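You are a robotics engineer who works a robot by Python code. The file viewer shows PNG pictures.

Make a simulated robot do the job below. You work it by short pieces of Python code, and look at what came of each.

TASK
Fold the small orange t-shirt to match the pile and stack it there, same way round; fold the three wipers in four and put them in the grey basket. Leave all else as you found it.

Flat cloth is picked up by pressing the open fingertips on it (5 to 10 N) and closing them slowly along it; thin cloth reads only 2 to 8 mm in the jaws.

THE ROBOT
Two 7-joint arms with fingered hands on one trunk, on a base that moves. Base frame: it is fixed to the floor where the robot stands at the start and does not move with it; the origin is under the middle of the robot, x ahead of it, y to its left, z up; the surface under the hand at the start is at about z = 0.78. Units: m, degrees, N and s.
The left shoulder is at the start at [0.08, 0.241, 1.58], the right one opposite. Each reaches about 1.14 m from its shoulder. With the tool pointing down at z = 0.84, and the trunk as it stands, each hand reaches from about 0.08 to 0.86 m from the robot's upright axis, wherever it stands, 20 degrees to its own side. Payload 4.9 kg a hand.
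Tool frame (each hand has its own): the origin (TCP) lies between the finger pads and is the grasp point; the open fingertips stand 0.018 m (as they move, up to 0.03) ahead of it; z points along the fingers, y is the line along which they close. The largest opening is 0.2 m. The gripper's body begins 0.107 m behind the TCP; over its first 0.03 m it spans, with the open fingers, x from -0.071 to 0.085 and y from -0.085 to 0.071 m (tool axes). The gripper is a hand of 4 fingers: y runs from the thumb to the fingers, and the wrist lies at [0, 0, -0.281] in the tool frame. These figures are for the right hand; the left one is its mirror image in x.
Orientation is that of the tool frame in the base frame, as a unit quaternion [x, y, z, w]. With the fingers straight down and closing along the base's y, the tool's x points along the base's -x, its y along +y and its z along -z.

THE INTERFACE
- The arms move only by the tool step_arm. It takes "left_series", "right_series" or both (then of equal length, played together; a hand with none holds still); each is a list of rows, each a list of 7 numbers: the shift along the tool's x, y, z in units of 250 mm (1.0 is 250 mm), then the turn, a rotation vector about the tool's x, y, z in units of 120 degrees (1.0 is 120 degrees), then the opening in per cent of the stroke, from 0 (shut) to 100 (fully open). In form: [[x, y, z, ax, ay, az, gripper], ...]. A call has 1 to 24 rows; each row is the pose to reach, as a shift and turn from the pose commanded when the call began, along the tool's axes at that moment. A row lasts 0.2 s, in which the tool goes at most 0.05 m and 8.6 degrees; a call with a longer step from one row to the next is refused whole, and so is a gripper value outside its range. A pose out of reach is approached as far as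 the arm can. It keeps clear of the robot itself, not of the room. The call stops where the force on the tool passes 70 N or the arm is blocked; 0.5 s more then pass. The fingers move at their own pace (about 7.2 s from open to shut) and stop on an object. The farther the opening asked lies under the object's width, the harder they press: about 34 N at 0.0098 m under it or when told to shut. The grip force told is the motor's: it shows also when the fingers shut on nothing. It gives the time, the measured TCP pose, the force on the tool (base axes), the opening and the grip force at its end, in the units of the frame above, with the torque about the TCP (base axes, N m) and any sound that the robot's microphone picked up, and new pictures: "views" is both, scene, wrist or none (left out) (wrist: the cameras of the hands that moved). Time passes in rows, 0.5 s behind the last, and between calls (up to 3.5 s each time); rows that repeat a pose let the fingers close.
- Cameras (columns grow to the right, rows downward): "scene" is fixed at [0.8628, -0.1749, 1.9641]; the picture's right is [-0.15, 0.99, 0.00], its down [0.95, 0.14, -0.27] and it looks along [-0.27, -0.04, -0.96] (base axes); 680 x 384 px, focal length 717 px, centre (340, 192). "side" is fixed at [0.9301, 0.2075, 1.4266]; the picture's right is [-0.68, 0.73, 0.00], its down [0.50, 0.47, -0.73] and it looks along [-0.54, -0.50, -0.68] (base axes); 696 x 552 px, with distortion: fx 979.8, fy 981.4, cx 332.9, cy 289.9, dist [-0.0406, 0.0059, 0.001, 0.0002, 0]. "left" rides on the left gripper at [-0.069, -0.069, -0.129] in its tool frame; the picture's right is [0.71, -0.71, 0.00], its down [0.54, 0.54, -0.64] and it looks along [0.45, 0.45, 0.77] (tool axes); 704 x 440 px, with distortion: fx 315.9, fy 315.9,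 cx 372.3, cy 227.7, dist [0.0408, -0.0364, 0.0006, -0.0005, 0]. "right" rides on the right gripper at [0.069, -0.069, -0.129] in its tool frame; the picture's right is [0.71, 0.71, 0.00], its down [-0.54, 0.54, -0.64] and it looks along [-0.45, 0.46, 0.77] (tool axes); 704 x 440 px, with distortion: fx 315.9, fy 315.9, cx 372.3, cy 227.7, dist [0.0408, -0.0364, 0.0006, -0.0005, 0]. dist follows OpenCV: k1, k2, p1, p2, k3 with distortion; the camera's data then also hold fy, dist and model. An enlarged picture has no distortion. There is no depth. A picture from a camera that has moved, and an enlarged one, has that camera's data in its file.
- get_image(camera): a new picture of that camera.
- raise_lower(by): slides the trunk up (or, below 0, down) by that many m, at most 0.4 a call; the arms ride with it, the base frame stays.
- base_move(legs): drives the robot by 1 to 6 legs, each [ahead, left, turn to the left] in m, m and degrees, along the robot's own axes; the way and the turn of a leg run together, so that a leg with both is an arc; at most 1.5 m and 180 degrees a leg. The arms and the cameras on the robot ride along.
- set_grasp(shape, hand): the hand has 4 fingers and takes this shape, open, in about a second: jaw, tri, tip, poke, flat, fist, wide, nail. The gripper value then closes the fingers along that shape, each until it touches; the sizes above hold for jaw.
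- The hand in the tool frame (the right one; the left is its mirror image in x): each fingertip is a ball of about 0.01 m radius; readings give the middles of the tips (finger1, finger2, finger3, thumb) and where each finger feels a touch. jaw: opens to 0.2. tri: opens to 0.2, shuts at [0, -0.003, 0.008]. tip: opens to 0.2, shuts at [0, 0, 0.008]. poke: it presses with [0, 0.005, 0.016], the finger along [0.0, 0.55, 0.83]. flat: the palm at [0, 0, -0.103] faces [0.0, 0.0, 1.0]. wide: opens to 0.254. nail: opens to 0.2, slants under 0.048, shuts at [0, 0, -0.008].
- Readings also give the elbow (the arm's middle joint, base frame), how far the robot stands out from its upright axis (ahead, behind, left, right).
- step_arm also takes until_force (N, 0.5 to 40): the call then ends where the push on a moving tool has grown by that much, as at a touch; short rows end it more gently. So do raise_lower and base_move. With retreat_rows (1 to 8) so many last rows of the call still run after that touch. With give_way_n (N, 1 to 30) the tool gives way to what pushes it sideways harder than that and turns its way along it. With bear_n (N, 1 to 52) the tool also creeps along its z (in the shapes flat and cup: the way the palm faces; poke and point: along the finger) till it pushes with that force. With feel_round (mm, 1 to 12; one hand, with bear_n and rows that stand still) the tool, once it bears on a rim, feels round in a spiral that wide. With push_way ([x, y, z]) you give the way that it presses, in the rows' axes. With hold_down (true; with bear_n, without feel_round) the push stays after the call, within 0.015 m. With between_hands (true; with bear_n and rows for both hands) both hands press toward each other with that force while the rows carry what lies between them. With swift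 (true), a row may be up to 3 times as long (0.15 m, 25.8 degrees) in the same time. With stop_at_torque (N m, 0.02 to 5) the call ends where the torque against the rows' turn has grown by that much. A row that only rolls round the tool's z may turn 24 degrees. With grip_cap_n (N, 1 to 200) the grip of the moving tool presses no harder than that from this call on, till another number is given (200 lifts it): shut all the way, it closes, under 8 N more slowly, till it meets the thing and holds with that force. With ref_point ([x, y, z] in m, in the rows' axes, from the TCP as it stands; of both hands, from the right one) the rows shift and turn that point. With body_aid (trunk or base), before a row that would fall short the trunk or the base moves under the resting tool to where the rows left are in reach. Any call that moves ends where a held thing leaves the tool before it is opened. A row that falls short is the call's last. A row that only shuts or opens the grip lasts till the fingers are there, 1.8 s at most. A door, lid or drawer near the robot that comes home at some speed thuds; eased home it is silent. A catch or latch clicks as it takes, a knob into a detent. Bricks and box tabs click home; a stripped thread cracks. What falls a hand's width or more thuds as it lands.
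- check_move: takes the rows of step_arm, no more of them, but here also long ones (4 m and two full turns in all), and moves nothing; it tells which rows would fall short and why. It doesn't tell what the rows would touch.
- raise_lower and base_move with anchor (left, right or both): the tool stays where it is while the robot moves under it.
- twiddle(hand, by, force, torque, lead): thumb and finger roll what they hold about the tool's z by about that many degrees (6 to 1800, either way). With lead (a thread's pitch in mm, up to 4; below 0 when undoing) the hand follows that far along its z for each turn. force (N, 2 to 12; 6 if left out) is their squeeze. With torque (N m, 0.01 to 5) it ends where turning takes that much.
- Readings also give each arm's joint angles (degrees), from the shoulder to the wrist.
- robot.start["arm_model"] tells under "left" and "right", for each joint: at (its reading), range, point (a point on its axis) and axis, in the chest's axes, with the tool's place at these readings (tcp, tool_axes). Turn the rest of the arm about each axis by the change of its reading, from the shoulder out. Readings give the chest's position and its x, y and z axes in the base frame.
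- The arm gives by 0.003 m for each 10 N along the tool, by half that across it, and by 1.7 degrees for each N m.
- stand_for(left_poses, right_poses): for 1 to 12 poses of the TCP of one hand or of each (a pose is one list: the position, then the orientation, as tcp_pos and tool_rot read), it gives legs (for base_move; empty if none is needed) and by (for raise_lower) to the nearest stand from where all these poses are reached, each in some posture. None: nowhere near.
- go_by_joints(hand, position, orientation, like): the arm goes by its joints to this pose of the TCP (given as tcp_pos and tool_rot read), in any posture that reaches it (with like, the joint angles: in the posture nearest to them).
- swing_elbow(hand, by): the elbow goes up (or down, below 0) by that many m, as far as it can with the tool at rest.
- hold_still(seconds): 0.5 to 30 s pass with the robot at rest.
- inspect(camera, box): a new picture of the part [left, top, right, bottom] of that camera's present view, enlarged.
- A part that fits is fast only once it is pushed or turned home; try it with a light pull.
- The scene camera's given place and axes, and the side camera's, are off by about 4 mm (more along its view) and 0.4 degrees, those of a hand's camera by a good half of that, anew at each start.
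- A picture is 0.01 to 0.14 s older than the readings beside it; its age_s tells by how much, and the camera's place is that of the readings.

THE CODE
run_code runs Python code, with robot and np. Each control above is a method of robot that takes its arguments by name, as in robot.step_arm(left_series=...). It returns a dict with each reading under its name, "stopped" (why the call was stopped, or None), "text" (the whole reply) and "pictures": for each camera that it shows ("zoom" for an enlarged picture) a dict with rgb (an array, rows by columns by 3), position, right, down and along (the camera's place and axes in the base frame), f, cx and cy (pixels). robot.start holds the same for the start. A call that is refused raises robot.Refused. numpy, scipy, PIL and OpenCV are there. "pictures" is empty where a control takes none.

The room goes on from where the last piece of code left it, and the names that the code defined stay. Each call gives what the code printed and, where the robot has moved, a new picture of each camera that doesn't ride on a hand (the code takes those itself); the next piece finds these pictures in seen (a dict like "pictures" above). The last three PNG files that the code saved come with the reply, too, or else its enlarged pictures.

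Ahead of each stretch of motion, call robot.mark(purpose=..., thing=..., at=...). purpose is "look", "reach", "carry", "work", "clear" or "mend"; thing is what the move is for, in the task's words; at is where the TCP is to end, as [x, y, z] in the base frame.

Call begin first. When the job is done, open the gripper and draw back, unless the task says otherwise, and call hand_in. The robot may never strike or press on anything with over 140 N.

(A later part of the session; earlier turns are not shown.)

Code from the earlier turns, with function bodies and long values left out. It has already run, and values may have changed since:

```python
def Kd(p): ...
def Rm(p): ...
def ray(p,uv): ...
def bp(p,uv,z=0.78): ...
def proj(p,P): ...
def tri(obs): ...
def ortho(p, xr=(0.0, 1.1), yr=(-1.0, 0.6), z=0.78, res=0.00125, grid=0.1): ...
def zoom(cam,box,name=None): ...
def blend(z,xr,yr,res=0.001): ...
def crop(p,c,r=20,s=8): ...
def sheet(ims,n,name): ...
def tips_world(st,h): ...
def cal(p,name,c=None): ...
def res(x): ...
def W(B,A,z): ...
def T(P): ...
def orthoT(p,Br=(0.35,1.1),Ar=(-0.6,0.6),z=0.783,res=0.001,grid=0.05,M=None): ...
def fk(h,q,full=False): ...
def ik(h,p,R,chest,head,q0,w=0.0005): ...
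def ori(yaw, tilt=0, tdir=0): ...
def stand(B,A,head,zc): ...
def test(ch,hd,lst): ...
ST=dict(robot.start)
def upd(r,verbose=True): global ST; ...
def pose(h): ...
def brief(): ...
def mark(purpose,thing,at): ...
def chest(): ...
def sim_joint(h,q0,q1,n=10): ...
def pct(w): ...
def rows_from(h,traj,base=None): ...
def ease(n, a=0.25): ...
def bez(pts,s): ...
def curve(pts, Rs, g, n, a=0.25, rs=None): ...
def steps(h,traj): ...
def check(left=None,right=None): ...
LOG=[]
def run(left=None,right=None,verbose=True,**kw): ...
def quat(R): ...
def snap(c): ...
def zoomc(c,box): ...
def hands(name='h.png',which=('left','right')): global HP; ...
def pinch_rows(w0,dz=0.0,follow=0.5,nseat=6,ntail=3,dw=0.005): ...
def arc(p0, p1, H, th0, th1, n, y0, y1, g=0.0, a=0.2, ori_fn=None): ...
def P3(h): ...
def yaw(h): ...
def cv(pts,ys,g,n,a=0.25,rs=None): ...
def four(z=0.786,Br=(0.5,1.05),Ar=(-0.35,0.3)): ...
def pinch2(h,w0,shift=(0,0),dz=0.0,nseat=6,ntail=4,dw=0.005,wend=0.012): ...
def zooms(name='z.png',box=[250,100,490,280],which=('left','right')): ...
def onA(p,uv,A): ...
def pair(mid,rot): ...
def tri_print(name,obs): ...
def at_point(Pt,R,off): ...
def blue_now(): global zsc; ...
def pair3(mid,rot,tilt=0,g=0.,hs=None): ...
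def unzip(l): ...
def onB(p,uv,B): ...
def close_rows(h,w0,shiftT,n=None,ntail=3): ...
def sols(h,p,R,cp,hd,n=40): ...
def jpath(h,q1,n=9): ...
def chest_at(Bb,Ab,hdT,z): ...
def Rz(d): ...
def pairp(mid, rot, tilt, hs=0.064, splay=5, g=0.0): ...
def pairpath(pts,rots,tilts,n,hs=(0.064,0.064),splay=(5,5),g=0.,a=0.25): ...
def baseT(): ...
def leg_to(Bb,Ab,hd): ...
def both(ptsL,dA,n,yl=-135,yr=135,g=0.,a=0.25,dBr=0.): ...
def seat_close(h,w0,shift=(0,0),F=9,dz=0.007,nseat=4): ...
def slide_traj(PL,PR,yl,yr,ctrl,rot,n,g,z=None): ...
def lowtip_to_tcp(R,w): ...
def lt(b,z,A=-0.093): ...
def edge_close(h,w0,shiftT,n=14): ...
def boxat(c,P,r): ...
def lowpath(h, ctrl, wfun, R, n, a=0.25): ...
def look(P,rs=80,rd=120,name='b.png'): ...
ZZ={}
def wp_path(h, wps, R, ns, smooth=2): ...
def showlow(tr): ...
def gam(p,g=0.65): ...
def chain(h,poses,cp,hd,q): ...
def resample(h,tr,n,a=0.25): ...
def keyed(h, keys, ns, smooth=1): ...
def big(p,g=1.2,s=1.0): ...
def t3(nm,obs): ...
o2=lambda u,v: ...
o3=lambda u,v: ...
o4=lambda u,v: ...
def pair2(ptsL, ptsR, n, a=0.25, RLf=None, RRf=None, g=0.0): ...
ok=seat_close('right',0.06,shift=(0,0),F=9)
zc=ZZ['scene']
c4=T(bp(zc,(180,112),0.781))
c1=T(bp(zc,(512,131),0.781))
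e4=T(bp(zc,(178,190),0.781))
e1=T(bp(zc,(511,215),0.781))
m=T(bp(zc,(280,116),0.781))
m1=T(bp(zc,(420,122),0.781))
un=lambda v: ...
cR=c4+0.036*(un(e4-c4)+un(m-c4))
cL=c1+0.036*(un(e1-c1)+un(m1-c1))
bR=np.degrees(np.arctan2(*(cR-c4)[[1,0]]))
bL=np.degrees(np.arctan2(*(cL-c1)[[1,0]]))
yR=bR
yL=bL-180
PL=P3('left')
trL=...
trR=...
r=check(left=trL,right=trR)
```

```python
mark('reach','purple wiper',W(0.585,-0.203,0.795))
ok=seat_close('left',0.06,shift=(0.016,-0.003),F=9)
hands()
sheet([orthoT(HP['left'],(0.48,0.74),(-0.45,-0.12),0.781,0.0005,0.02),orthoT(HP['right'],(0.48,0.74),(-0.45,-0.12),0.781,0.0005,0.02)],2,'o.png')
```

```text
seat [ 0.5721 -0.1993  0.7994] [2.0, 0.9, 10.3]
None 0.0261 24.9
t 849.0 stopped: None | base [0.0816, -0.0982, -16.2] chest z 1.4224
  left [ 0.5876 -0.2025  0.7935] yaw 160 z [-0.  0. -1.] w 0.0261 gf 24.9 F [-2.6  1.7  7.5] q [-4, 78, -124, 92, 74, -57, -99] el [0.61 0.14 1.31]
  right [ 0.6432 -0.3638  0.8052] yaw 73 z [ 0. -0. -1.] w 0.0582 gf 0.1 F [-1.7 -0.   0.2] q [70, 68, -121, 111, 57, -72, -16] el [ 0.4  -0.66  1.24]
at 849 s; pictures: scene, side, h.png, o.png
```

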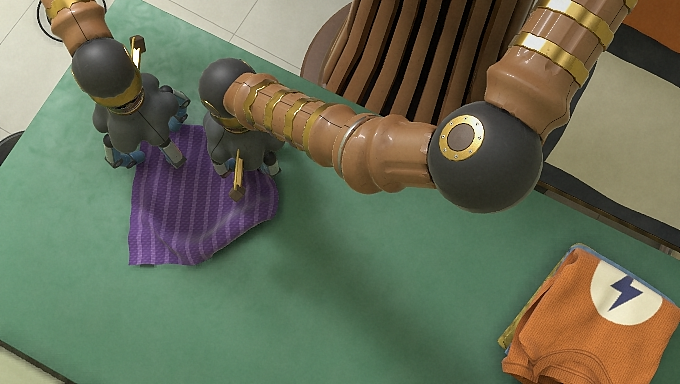

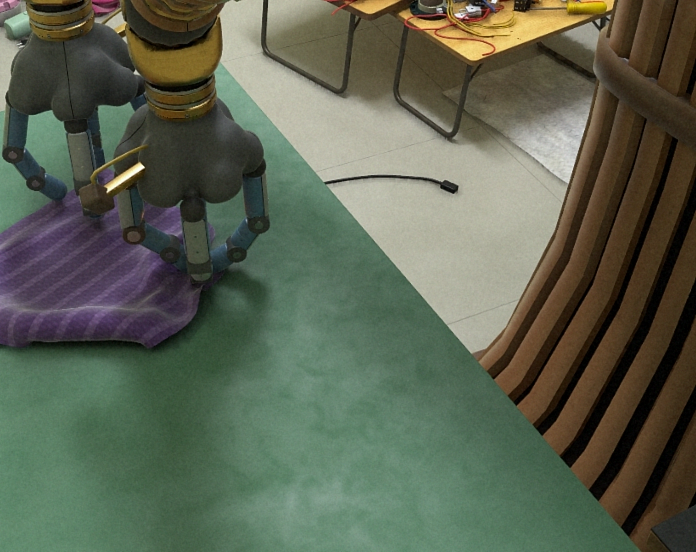

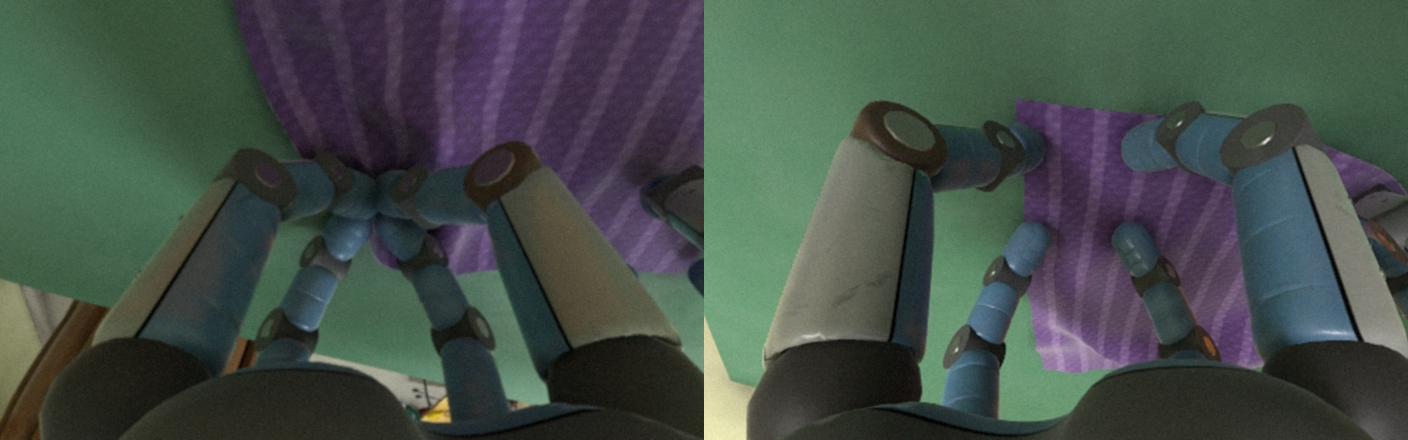

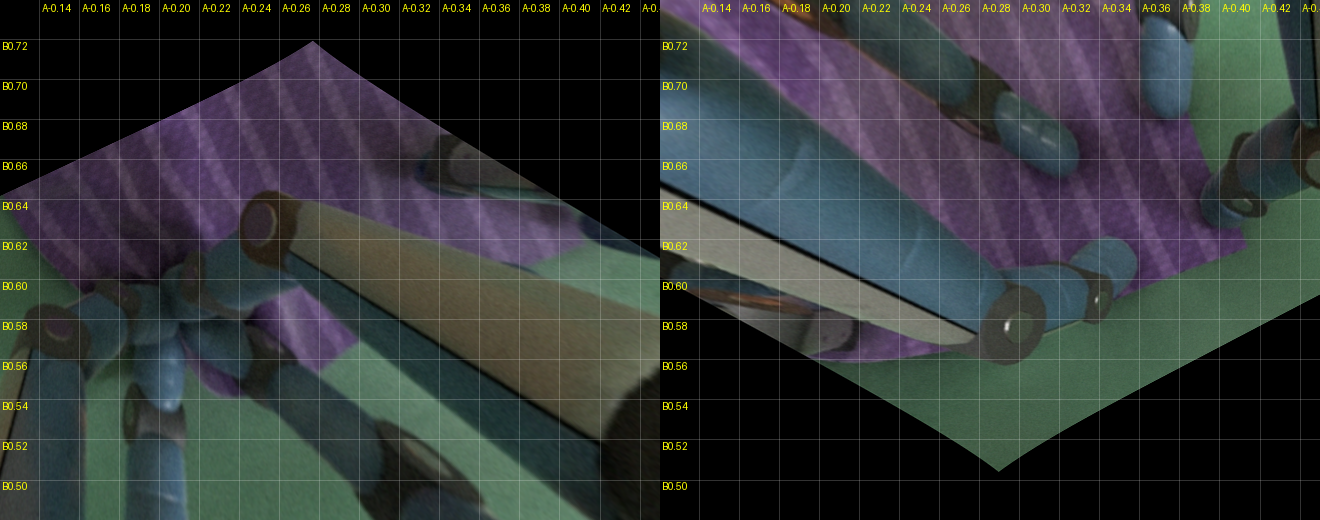

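```python
PR=P3('right')
mark('reach','purple wiper',W(0.632,-0.347,0.795))
run(right=cv([PR,(0.636,-0.359,0.8045)],[pose('right')[1],pose('right')[1]],pct(0.06),2,a=0),verbose=False)
ok=seat_close('right',0.06,shift=(-0.002,0.013),F=9)
PL=P3('left'); PR=P3('right'); print(np.linalg.norm((PL-PR)[:2]))
hands(); look((0.63,-0.27,0.79),110,170,'b.png')
```

```text
seat [ 0.6369 -0.359   0.7994] [-1.0, -0.8, 11.2]
None 0.0304 25.2
t 854.1 stopped: None | base [0.0816, -0.0982, -16.2] chest z 1.4225
  left [ 0.5878 -0.2026  0.7939] yaw 160 z [ 0.  0. -1.] w 0.0243 gf 25.3 F [-2.   0.7 10.4] q [-4, 78, -124, 92, 74, -57, -99] el [0.61 0.14 1.31]
  right [ 0.635  -0.3475  0.795 ] yaw 73 z [ 0.   -0.01 -1.  ] w 0.0304 gf 25.2 F [ 0.1 -2.   7. ] q [69, 67, -122, 112, 55, -72, -14] el [ 0.4  -0.65  1.23]
0.15242050387005027
at 854 s; pictures: scene, side, h.png, b.png
```

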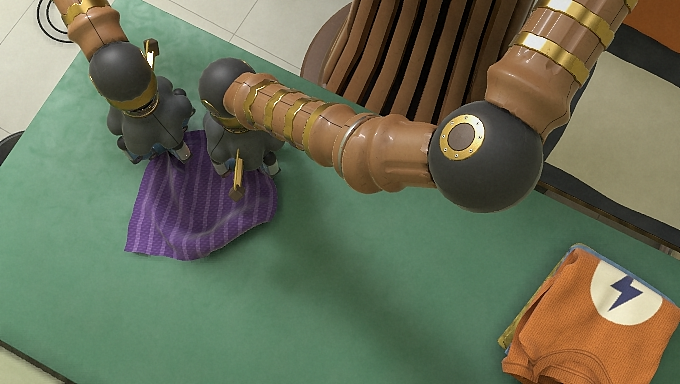

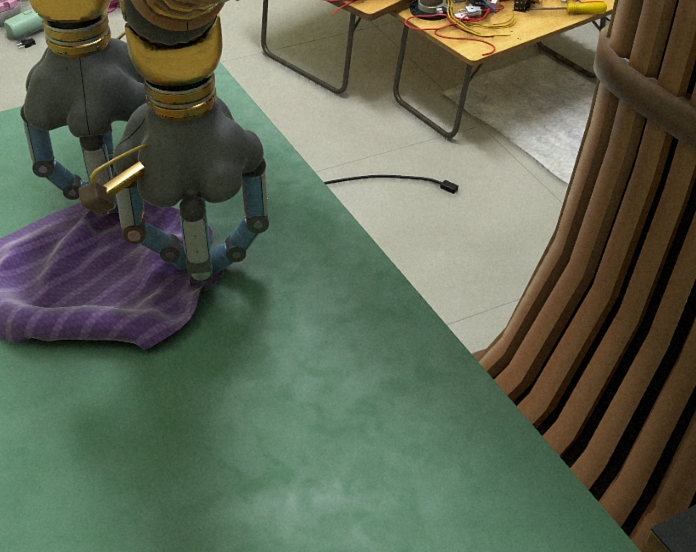

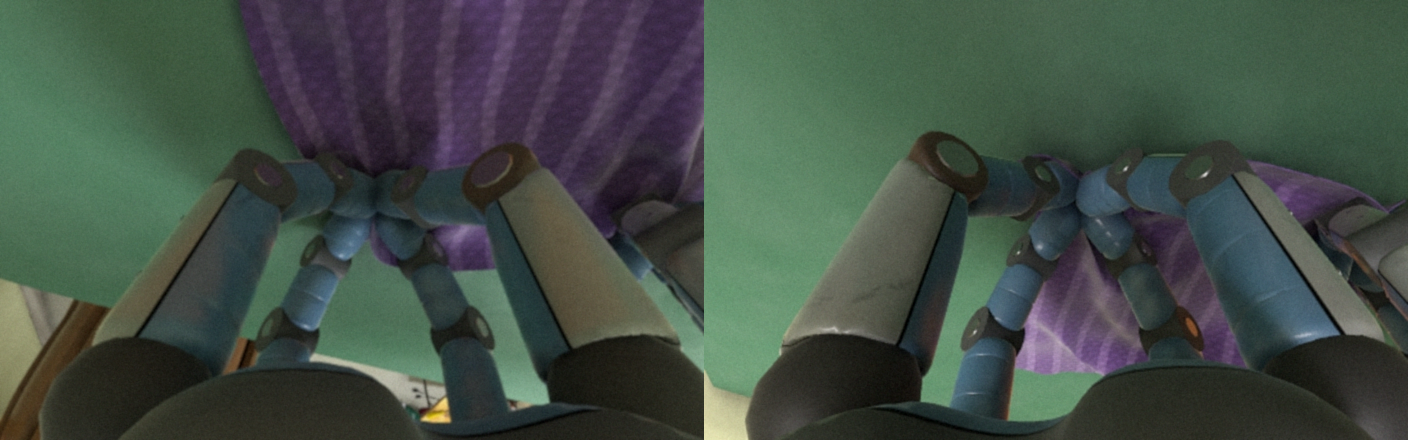

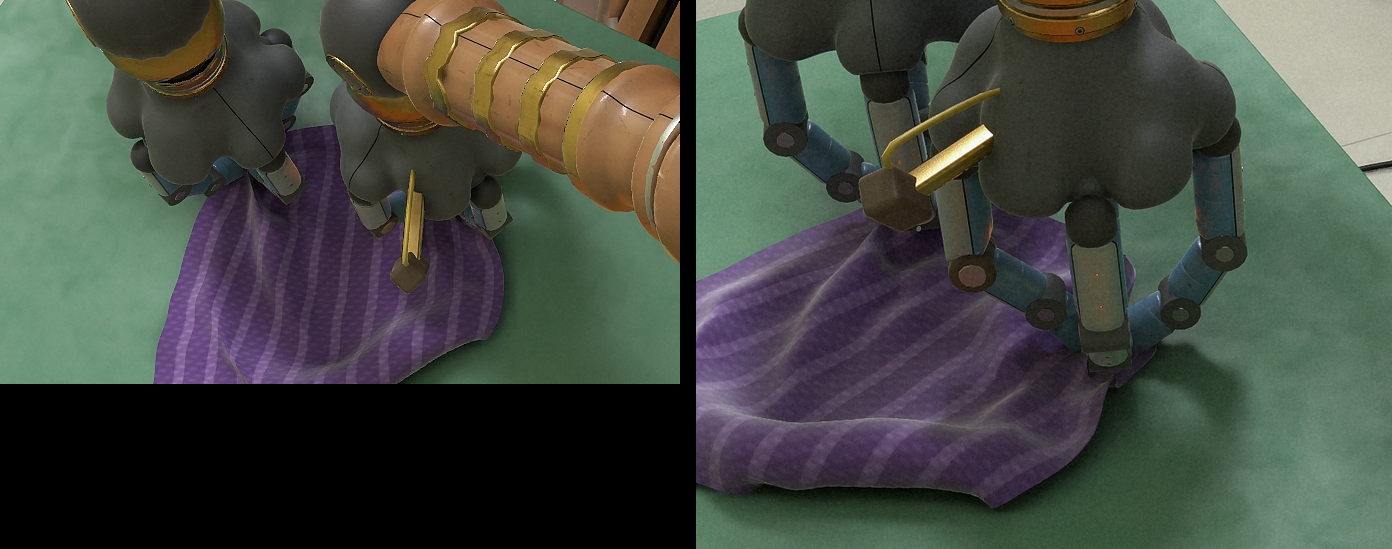

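```python
PL=P3('left'); PR=P3('right'); c0=(PL+PR)/2; h0=np.degrees(np.arctan2(*(PR-PL)[[1,0]])); s0=np.linalg.norm((PR-PL)[:2]); yl0=yaw('left'); yr0=yaw('right')
ctrl=[c0,c0+[0.005,0.0,0.14],np.array([0.60,-0.20,1.05]),np.array([0.565,-0.165,1.055])]
u=np.linspace(0,1,200); C=np.array([bez(ctrl,x) for x in u]); Lc=np.r_[0,np.cumsum(np.linalg.norm(np.diff(C,axis=0),axis=1))]
tl=[];trr=[]
for s in ease(18,0.25):
    s=min(s,1); c=bez(ctrl,np.interp(s*Lc[-1],Lc,u)); f=np.clip((s-0.2)/0.8,0,1); f=f*f*(3-2*f)
    hd=h0*(1-f); sep=s0+(0.168-s0)*min(1,s*1.3); d=np.array([np.cos(np.radians(hd)),np.sin(np.radians(hd)),0])*sep/2
    tl.append((W(*(c-d)),ori(yl0+(225-yl0)*f),0.)); trr.append((W(*(c+d)),ori(yr0+(136-yr0)*f),0.))
r=check(left=tl,right=trr)
if 'every row' in r['text'] and steps('right',trr)[1]<8.6 and steps('left',tl)[1]<8.6:
    mark('work','purple wiper',tl[-1][0]); run(left=tl,right=trr); hands(); look((0.57,-0.15,0.93),100,170,'b.png')
```

```text
left max step (np.float64(0.0224), np.float64(8.2))
right max step (np.float64(0.0275), np.float64(8.0))
every row is in reach
left fingertips at the last pose, as now bent (base frame): [[0.398, -0.304, 1.051], [0.39, -0.316, 1.05], [0.408, -0.322, 1.05], [0.412, -0.307, 1.05]]
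right fingertips at the last pose, as now bent (base frame): [[0.551, -0.373, 1.054], [0.553, -0.358, 1.052], [0.57, -0.364, 1.052], [0.567, -0.381, 1.05]]
t 855.2 stopped: stopped in row 4 (left hand): the held thing left the tool; the commanded pose is now the measured one | base [0.0816, -0.0982, -16.2] chest z 1.4223
  left [ 0.5884 -0.1992  0.8271] yaw 160 z [ 0.  0. -1.] w 0.0195 gf 0.1 F [ 0.4  2.7 -1.6] q [-2, 81, -122, 96, 76, -59, -98] el [0.61 0.15 1.33]
  right [ 0.6357 -0.3465  0.8265] yaw 72 z [ 0.    0.01 -1.  ] w 0.0267 gf 25.1 F [-0.3 -1.6 -1.1] q [70, 69, -120, 115, 57, -74, -14] el [ 0.4  -0.66  1.24]
at 857 s; pictures: scene, side, h.png, b.png
```

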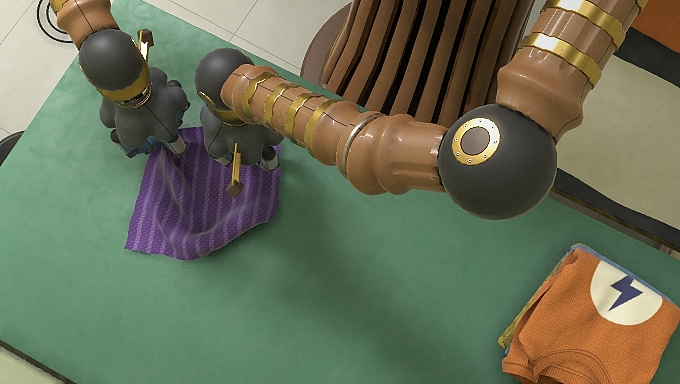

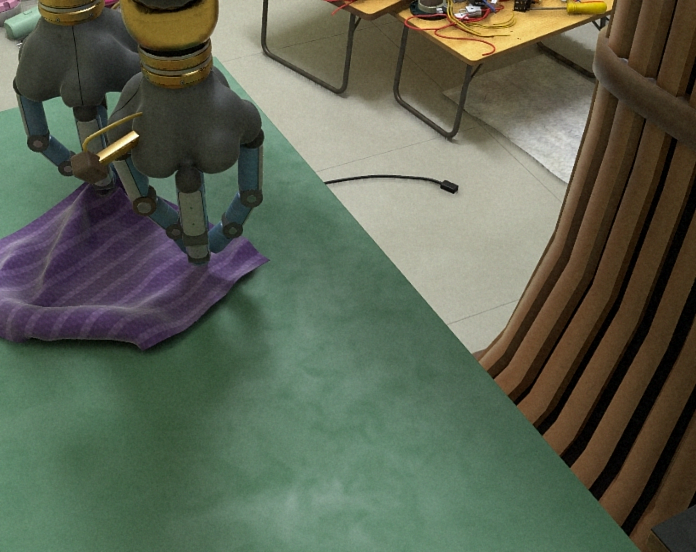

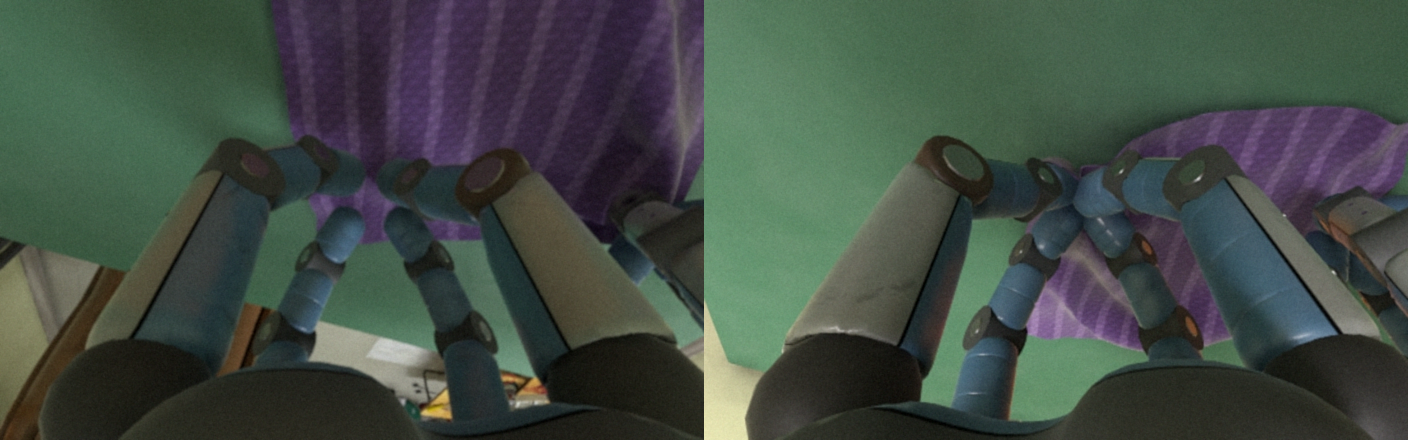

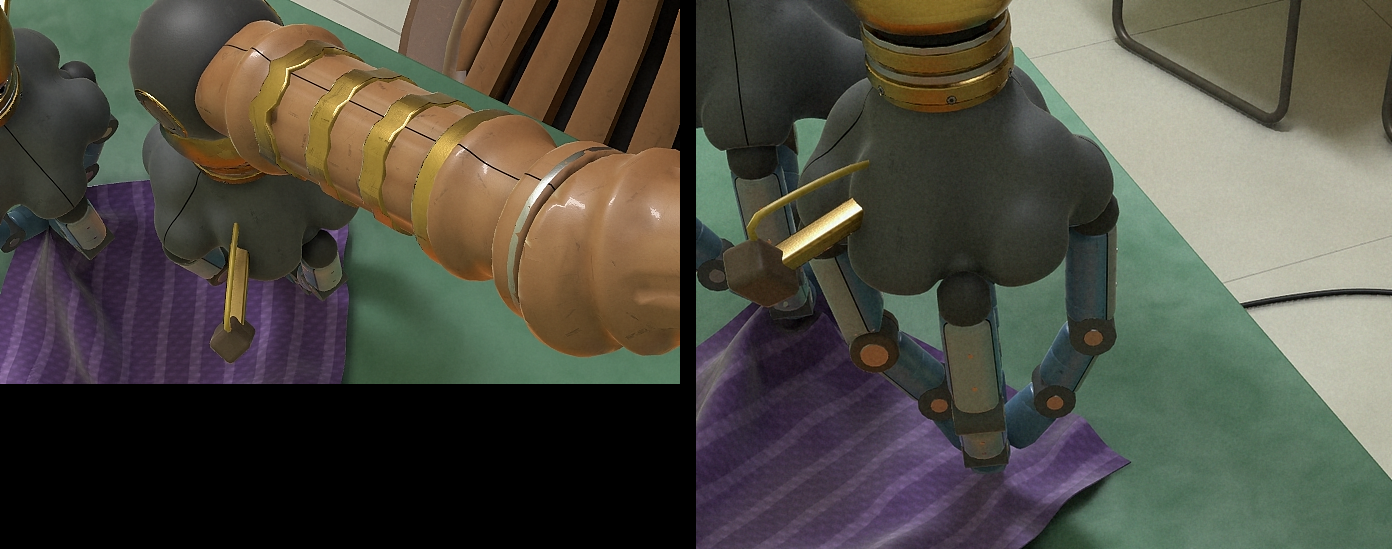

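```python
z2=zoomc('side',[150,200,310,330]); z4=zoomc('left',[240,60,520,280])
sheet([gam(z2,0.7),gam(z4,0.6)],2,'a.png')
sheet([orthoT(z2,(0.48,0.70),(-0.36,-0.10),0.781,0.0004,0.02),orthoT(HP['left'],(0.48,0.70),(-0.36,-0.10),0.781,0.0004,0.02)],2,'o.png')
```

```text
at 857 s; pictures: a.png, o.png
```

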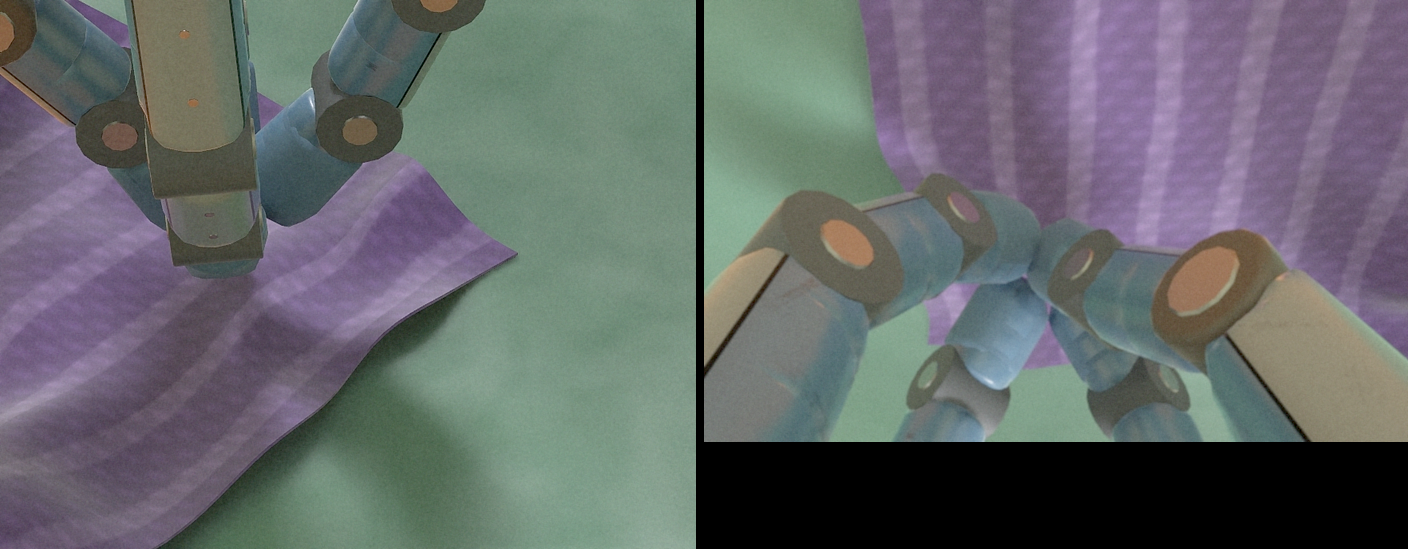

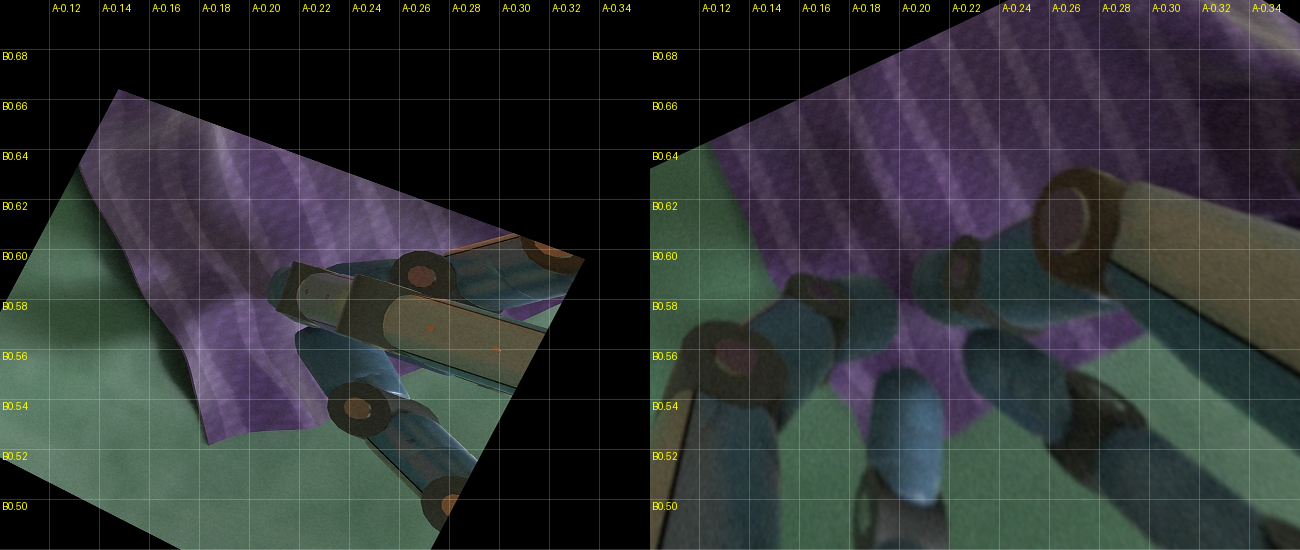

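```python
PL=P3('left'); PR=P3('right')
tl=keyed('left',[(0.577,-0.201,0.824,ori(160),0.05),(0.574,-0.202,0.806,ori(160),0.064)],[6,4],smooth=0)
trr=cv([PR,(0.636,-0.348,0.806)],[pose('right')[1],pose('right')[1]],0.,10)
mark('mend','purple wiper',tl[-1][0]); run(left=tl,right=trr)
print(np.array([T(v) for v in tips_world(ST,'left')]).round(3))
z4=zoomc('left',[240,60,520,280]); ims=[gam(z4,0.6)]
if not ST['stopped']:
    ok=seat_close('left',0.064,shift=(0,0),F=10)
    z4=zoomc('left',[240,60,520,280]); ims.append(gam(z4,0.6)); z2=zoomc('side',[130,200,290,330]); ims.append(gam(z2,0.7))
sheet(ims,2,'a.png'); print([l for l in LOG[-1].split('\n') if l.startswith('left_t') or l.startswith('left_f')])
```

```text
t 859.0 stopped: None | base [0.0816, -0.0982, -16.2] chest z 1.4224
  left [ 0.5737 -0.202   0.8054] yaw 160 z [-0.  0. -1.] w 0.0648 gf 0.0 F [0.3 1.  0.6] q [-3, 79, -123, 95, 73, -59, -97] el [0.61 0.15 1.31]
  right [ 0.6365 -0.348   0.8062] yaw 73 z [ 0.    0.01 -1.  ] w 0.0238 gf 25.6 F [-0.4 -0.9 -0.8] q [70, 67, -121, 113, 56, -73, -15] el [ 0.4  -0.66  1.23]
[[ 0.588 -0.163  0.797]
 [ 0.535 -0.188  0.798]
 [ 0.56  -0.241  0.798]
 [ 0.613 -0.216  0.798]]
seat [ 0.5747 -0.2027  0.7997] [0.1, 1.7, 14.1]
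None 0.0283 25.1
t 865.6 stopped: None | base [0.0816, -0.0982, -16.2] chest z 1.4225
  left [ 0.5744 -0.203   0.7947] yaw 160 z [-0.  0. -1.] w 0.0283 gf 25.1 F [ 0.2 -0.9 10.3] q [-3, 77, -123, 94, 72, -58, -97] el [0.61 0.15 1.3 ]
  right [ 0.6363 -0.3479  0.8064] yaw 73 z [ 0.    0.01 -1.  ] w 0.0238 gf 25.0 F [-1.  -0.8 -1.5] q [70, 67, -121, 113, 56, -73, -15] el [ 0.39 -0.66  1.23]
['left_tcp_pos: [0.477, -0.3789, 0.7947]', 'left_tool_rot: [-0.431, 0.902, 0.001, 0.0]', 'left_fingertips: [[-0.0132, 0.0, 0.0023], [-0.0002, 0.012, 0.0033], [0.0133, -0.0007, 0.0022], [0.0, -0.0141, 0.0033]]']
at 866 s; pictures: scene, side, a.png
```

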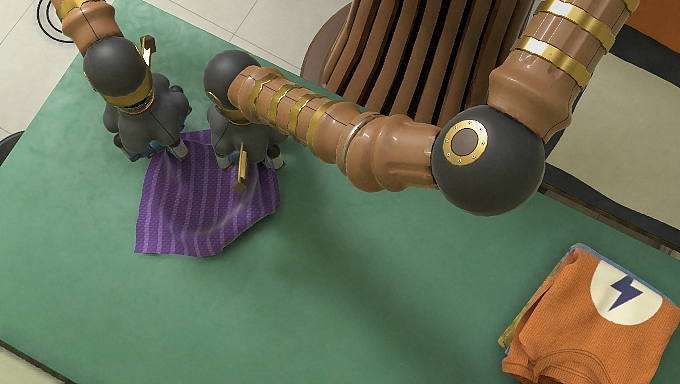

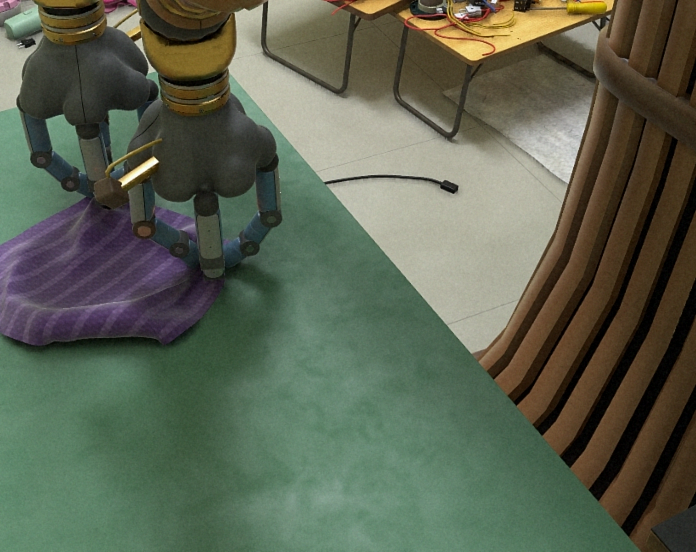

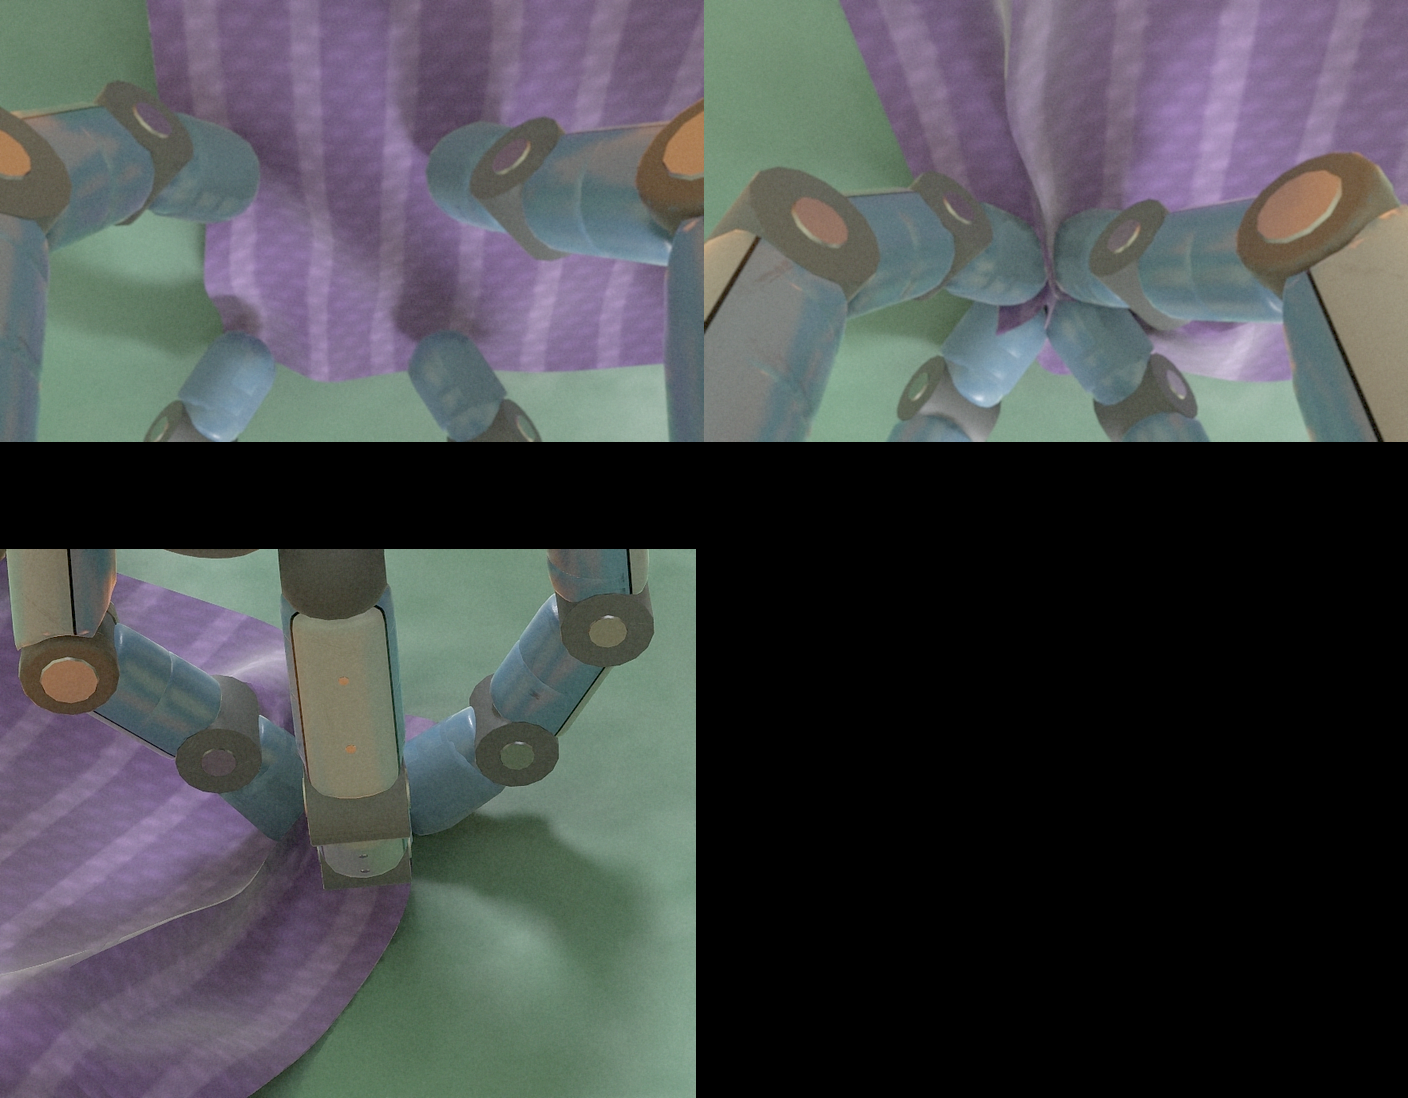

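```python
PL=P3('left'); PR=P3('right'); c0=(PL+PR)/2; h0=np.degrees(np.arctan2(*(PR-PL)[[1,0]])); s0=np.linalg.norm((PR-PL)[:2]); yl0=yaw('left'); yr0=yaw('right'); dz0=(PR-PL)[2]
ctrl=[c0,c0+[0.005,0.0,0.14],np.array([0.60,-0.20,1.05]),np.array([0.565,-0.165,1.055])]
u=np.linspace(0,1,200); C=np.array([bez(ctrl,x) for x in u]); Lc=np.r_[0,np.cumsum(np.linalg.norm(np.diff(C,axis=0),axis=1))]
tl=[];trr=[]
for s in ease(19,0.28):
    s=min(s,1); c=bez(ctrl,np.interp(s*Lc[-1],Lc,u)); f=np.clip((s-0.2)/0.8,0,1); f=f*f*(3-2*f)
    hd=h0*(1-f); sep=s0+(0.16-s0)*f; d=np.array([np.cos(np.radians(hd))*sep,np.sin(np.radians(hd))*sep,dz0*max(0,1-5*s)])/2
    tl.append((W(*(c-d)),ori(yl0+(225-yl0)*f),0.)); trr.append((W(*(c+d)),ori(yr0+(137-yr0)*f),0.))
r=check(left=tl,right=trr)
if 'every row' in r['text'] and steps('right',trr)[1]<8.6 and steps('left',tl)[1]<8.6:
    mark('work','purple wiper',tl[-1][0]); run(left=tl,right=trr); hands(); look((0.57,-0.15,0.93),100,170,'b.png')
```

```text
left max step (np.float64(0.0213), np.float64(7.9))
right max step (np.float64(0.0259), np.float64(7.9))
every row is in reach
left fingertips at the last pose, as now bent (base frame): [[0.399, -0.301, 1.049], [0.393, -0.318, 1.049], [0.412, -0.324, 1.05], [0.418, -0.306, 1.049]]
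right fingertips at the last pose, as now bent (base frame): [[0.549, -0.37, 1.055], [0.549, -0.357, 1.052], [0.566, -0.361, 1.053], [0.562, -0.378, 1.051]]
t 870.4 stopped: None | base [0.0816, -0.0982, -16.2] chest z 1.4232
  left [ 0.4846 -0.1639  1.0522] yaw -135 z [-0.  0. -1.] w 0.0278 gf 25.0 F [ 0.1 -0.1 -0.6] q [6, 93, -104, 126, 84, -77, -18] el [0.62 0.21 1.43]
  right [ 0.6446 -0.1642  1.055 ] yaw 137 z [ 0.  0. -1.] w 0.0216 gf 25.2 F [-0.3 -1.2 -1.2] q [45, 86, -100, 126, 81, -84, -52] el [ 0.56 -0.57  1.38]
at 871 s; pictures: scene, side, h.png, b.png
```

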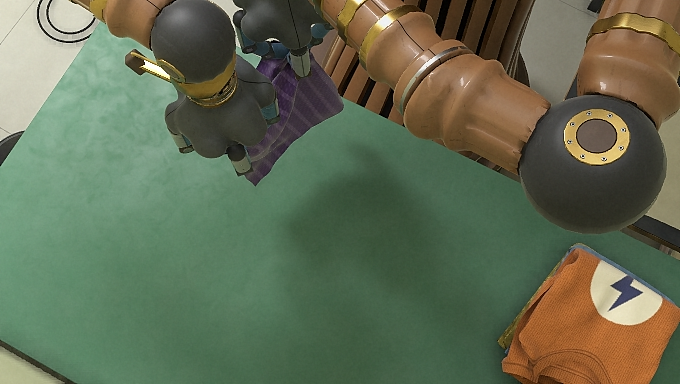

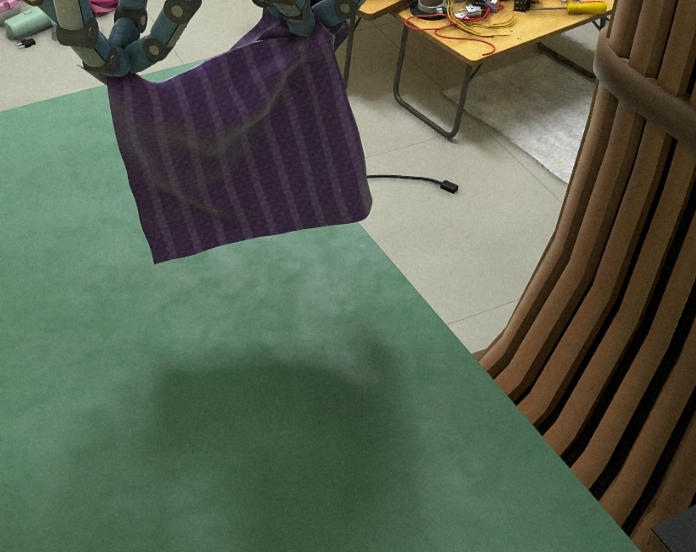

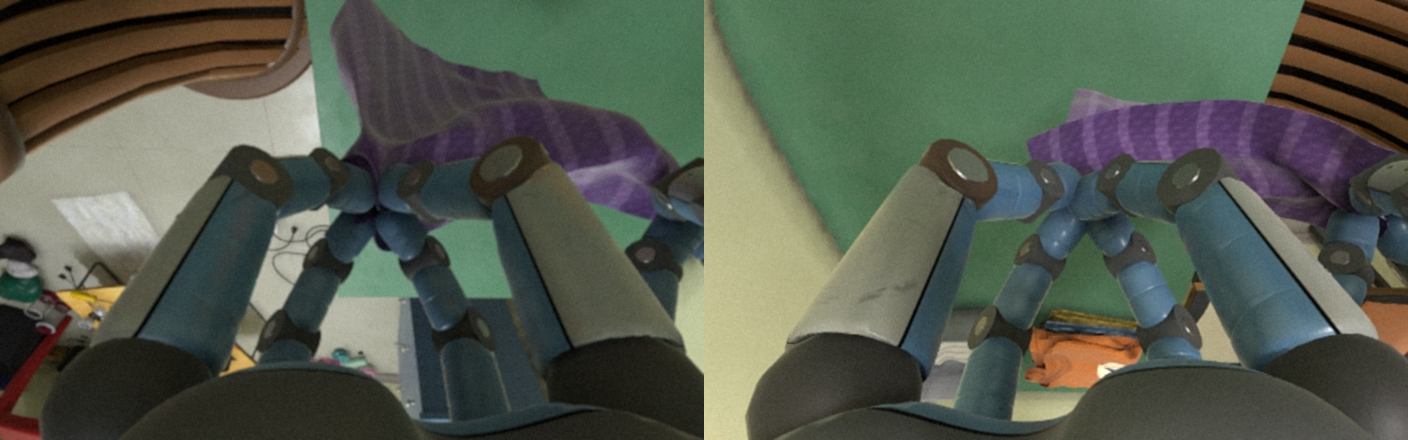

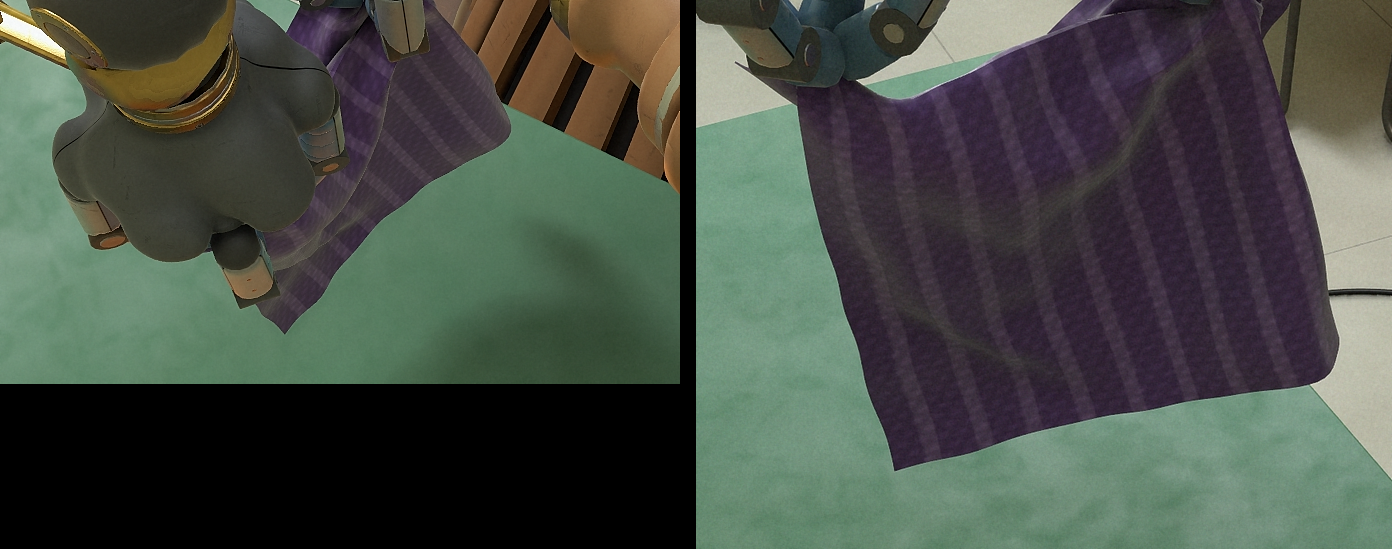

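```python
zs=ZZ['side']; zc=ZZ['scene']; hr=HP['right']; hl=HP['left']
t3('P3',[(zs,(894-696,470)),(zc,(285,334)),(hr,(1077-704,90)),(hl,(537,80))])
t3('nearfold',[(zs,(1322-696,380)),(zc,(505,140))])
t3('mid',[(zs,(1150-696,407)),(zc,(420,190))])
t3('P4',[(hr,(1028-704,141)),(zs,(735-696,62))])
z1=zoomc('scene',[270,20,380,140]); z2=zoomc('side',[270,0,420,240]); z4=zoomc('left',[290,0,500,260]); z3=zoomc('right',[480,80,704,260])
sheet([gam(z1,0.6),gam(z2,0.55),gam(z4,0.55),gam(z3,0.6)],2,'a.png')
```

```text
P3 [ 0.646 -0.159  0.845] [[-0.9, 0.5], [-1.0, -0.9], [0.7, -0.2], [0.8, -1.1]]
nearfold [ 0.474 -0.087  0.881] [[-6.1, 2.2], [2.9, -3.3]]
mid [ 0.531 -0.124  0.865] [[10.4, -4.2], [-4.6, 6.2]]
P4 [ 0.672 -0.192  1.038] [[-0.5, -0.1], [0.6, -0.1]]
at 871 s; pictures: a.png
```

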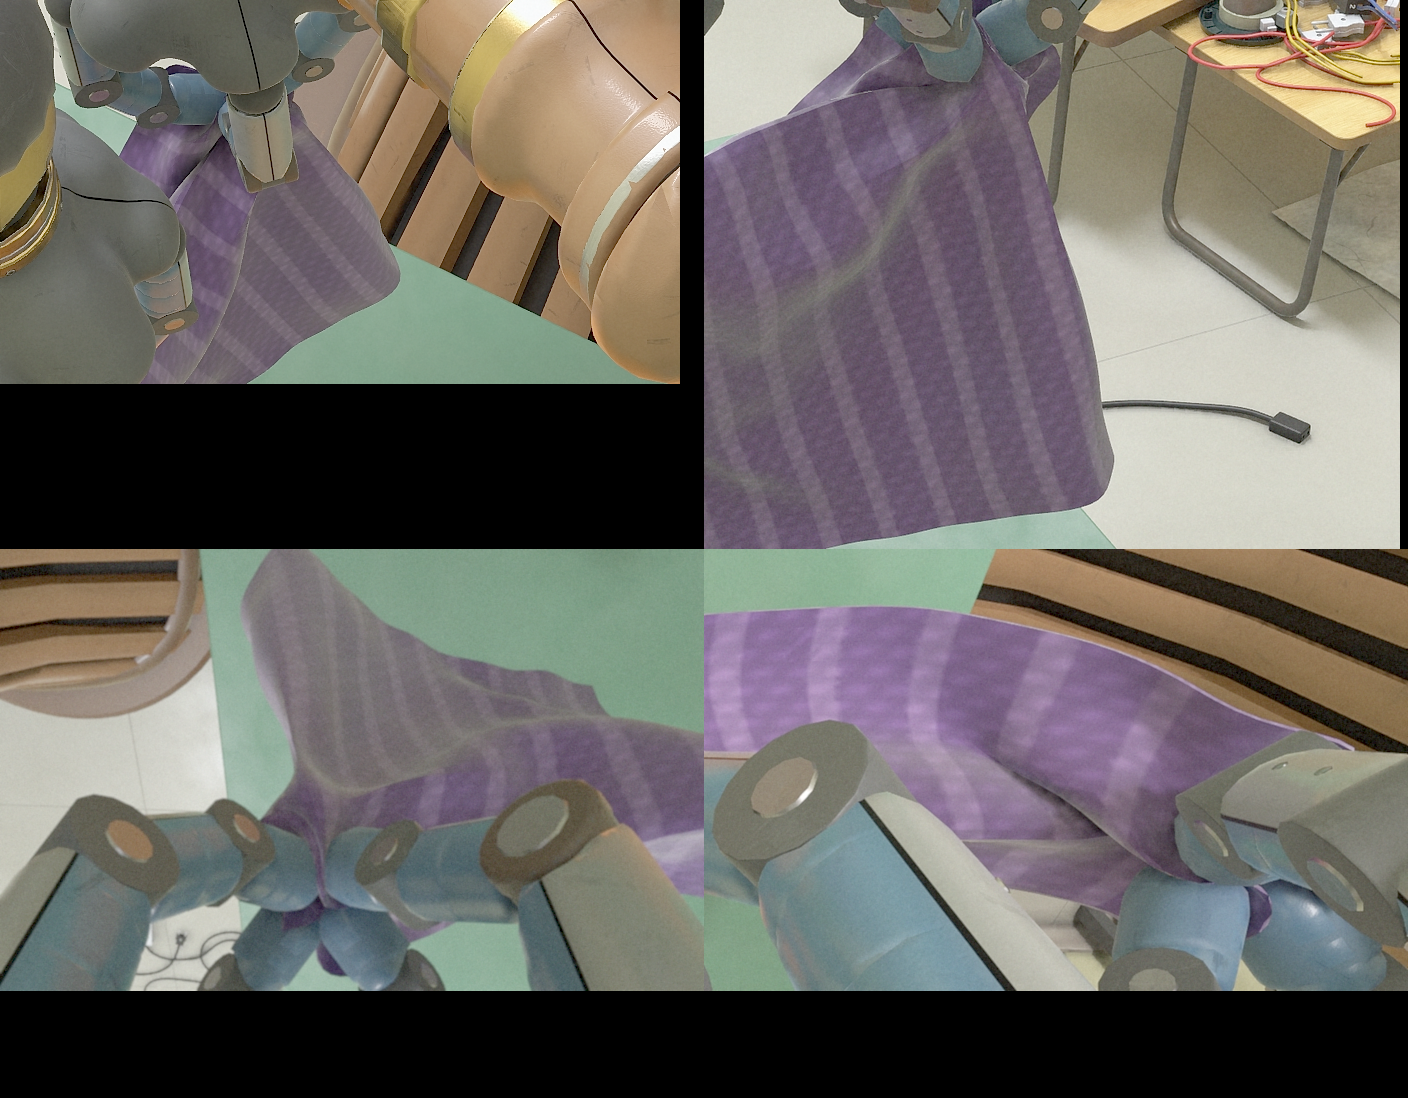

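```python
mark('carry','purple wiper',pose('left')[0])
upd(robot.base_move(legs=[leg_to(-0.22,-0.066,3.0)],anchor='both')); print(baseT())
hands(); look((0.55,-0.14,0.92),100,170,'b.png')
```

```text
t 878.0 stopped: None | base [-0.2284, 0.0096, -15.7] chest z 1.4221
  left [ 0.4866 -0.1637  1.0511] yaw -135 z [ 0.  0. -1.] w 0.0278 gf 24.9 F [-1.3  0.8  0.5] q [5, 90, -102, 78, 92, -78, -66] el [0.3  0.2  1.42]
  right [ 0.6468 -0.1644  1.054 ] yaw 137 z [ 0.  0. -1.] w 0.0216 gf 25.1 F [-0.5 -0.1  0.1] q [23, 85, -94, 62, 88, -84, -94] el [ 0.31 -0.41  1.38]
[-0.2190819  -0.06528279  3.3       ]
at 879 s; pictures: scene, side, h.png, b.png
```

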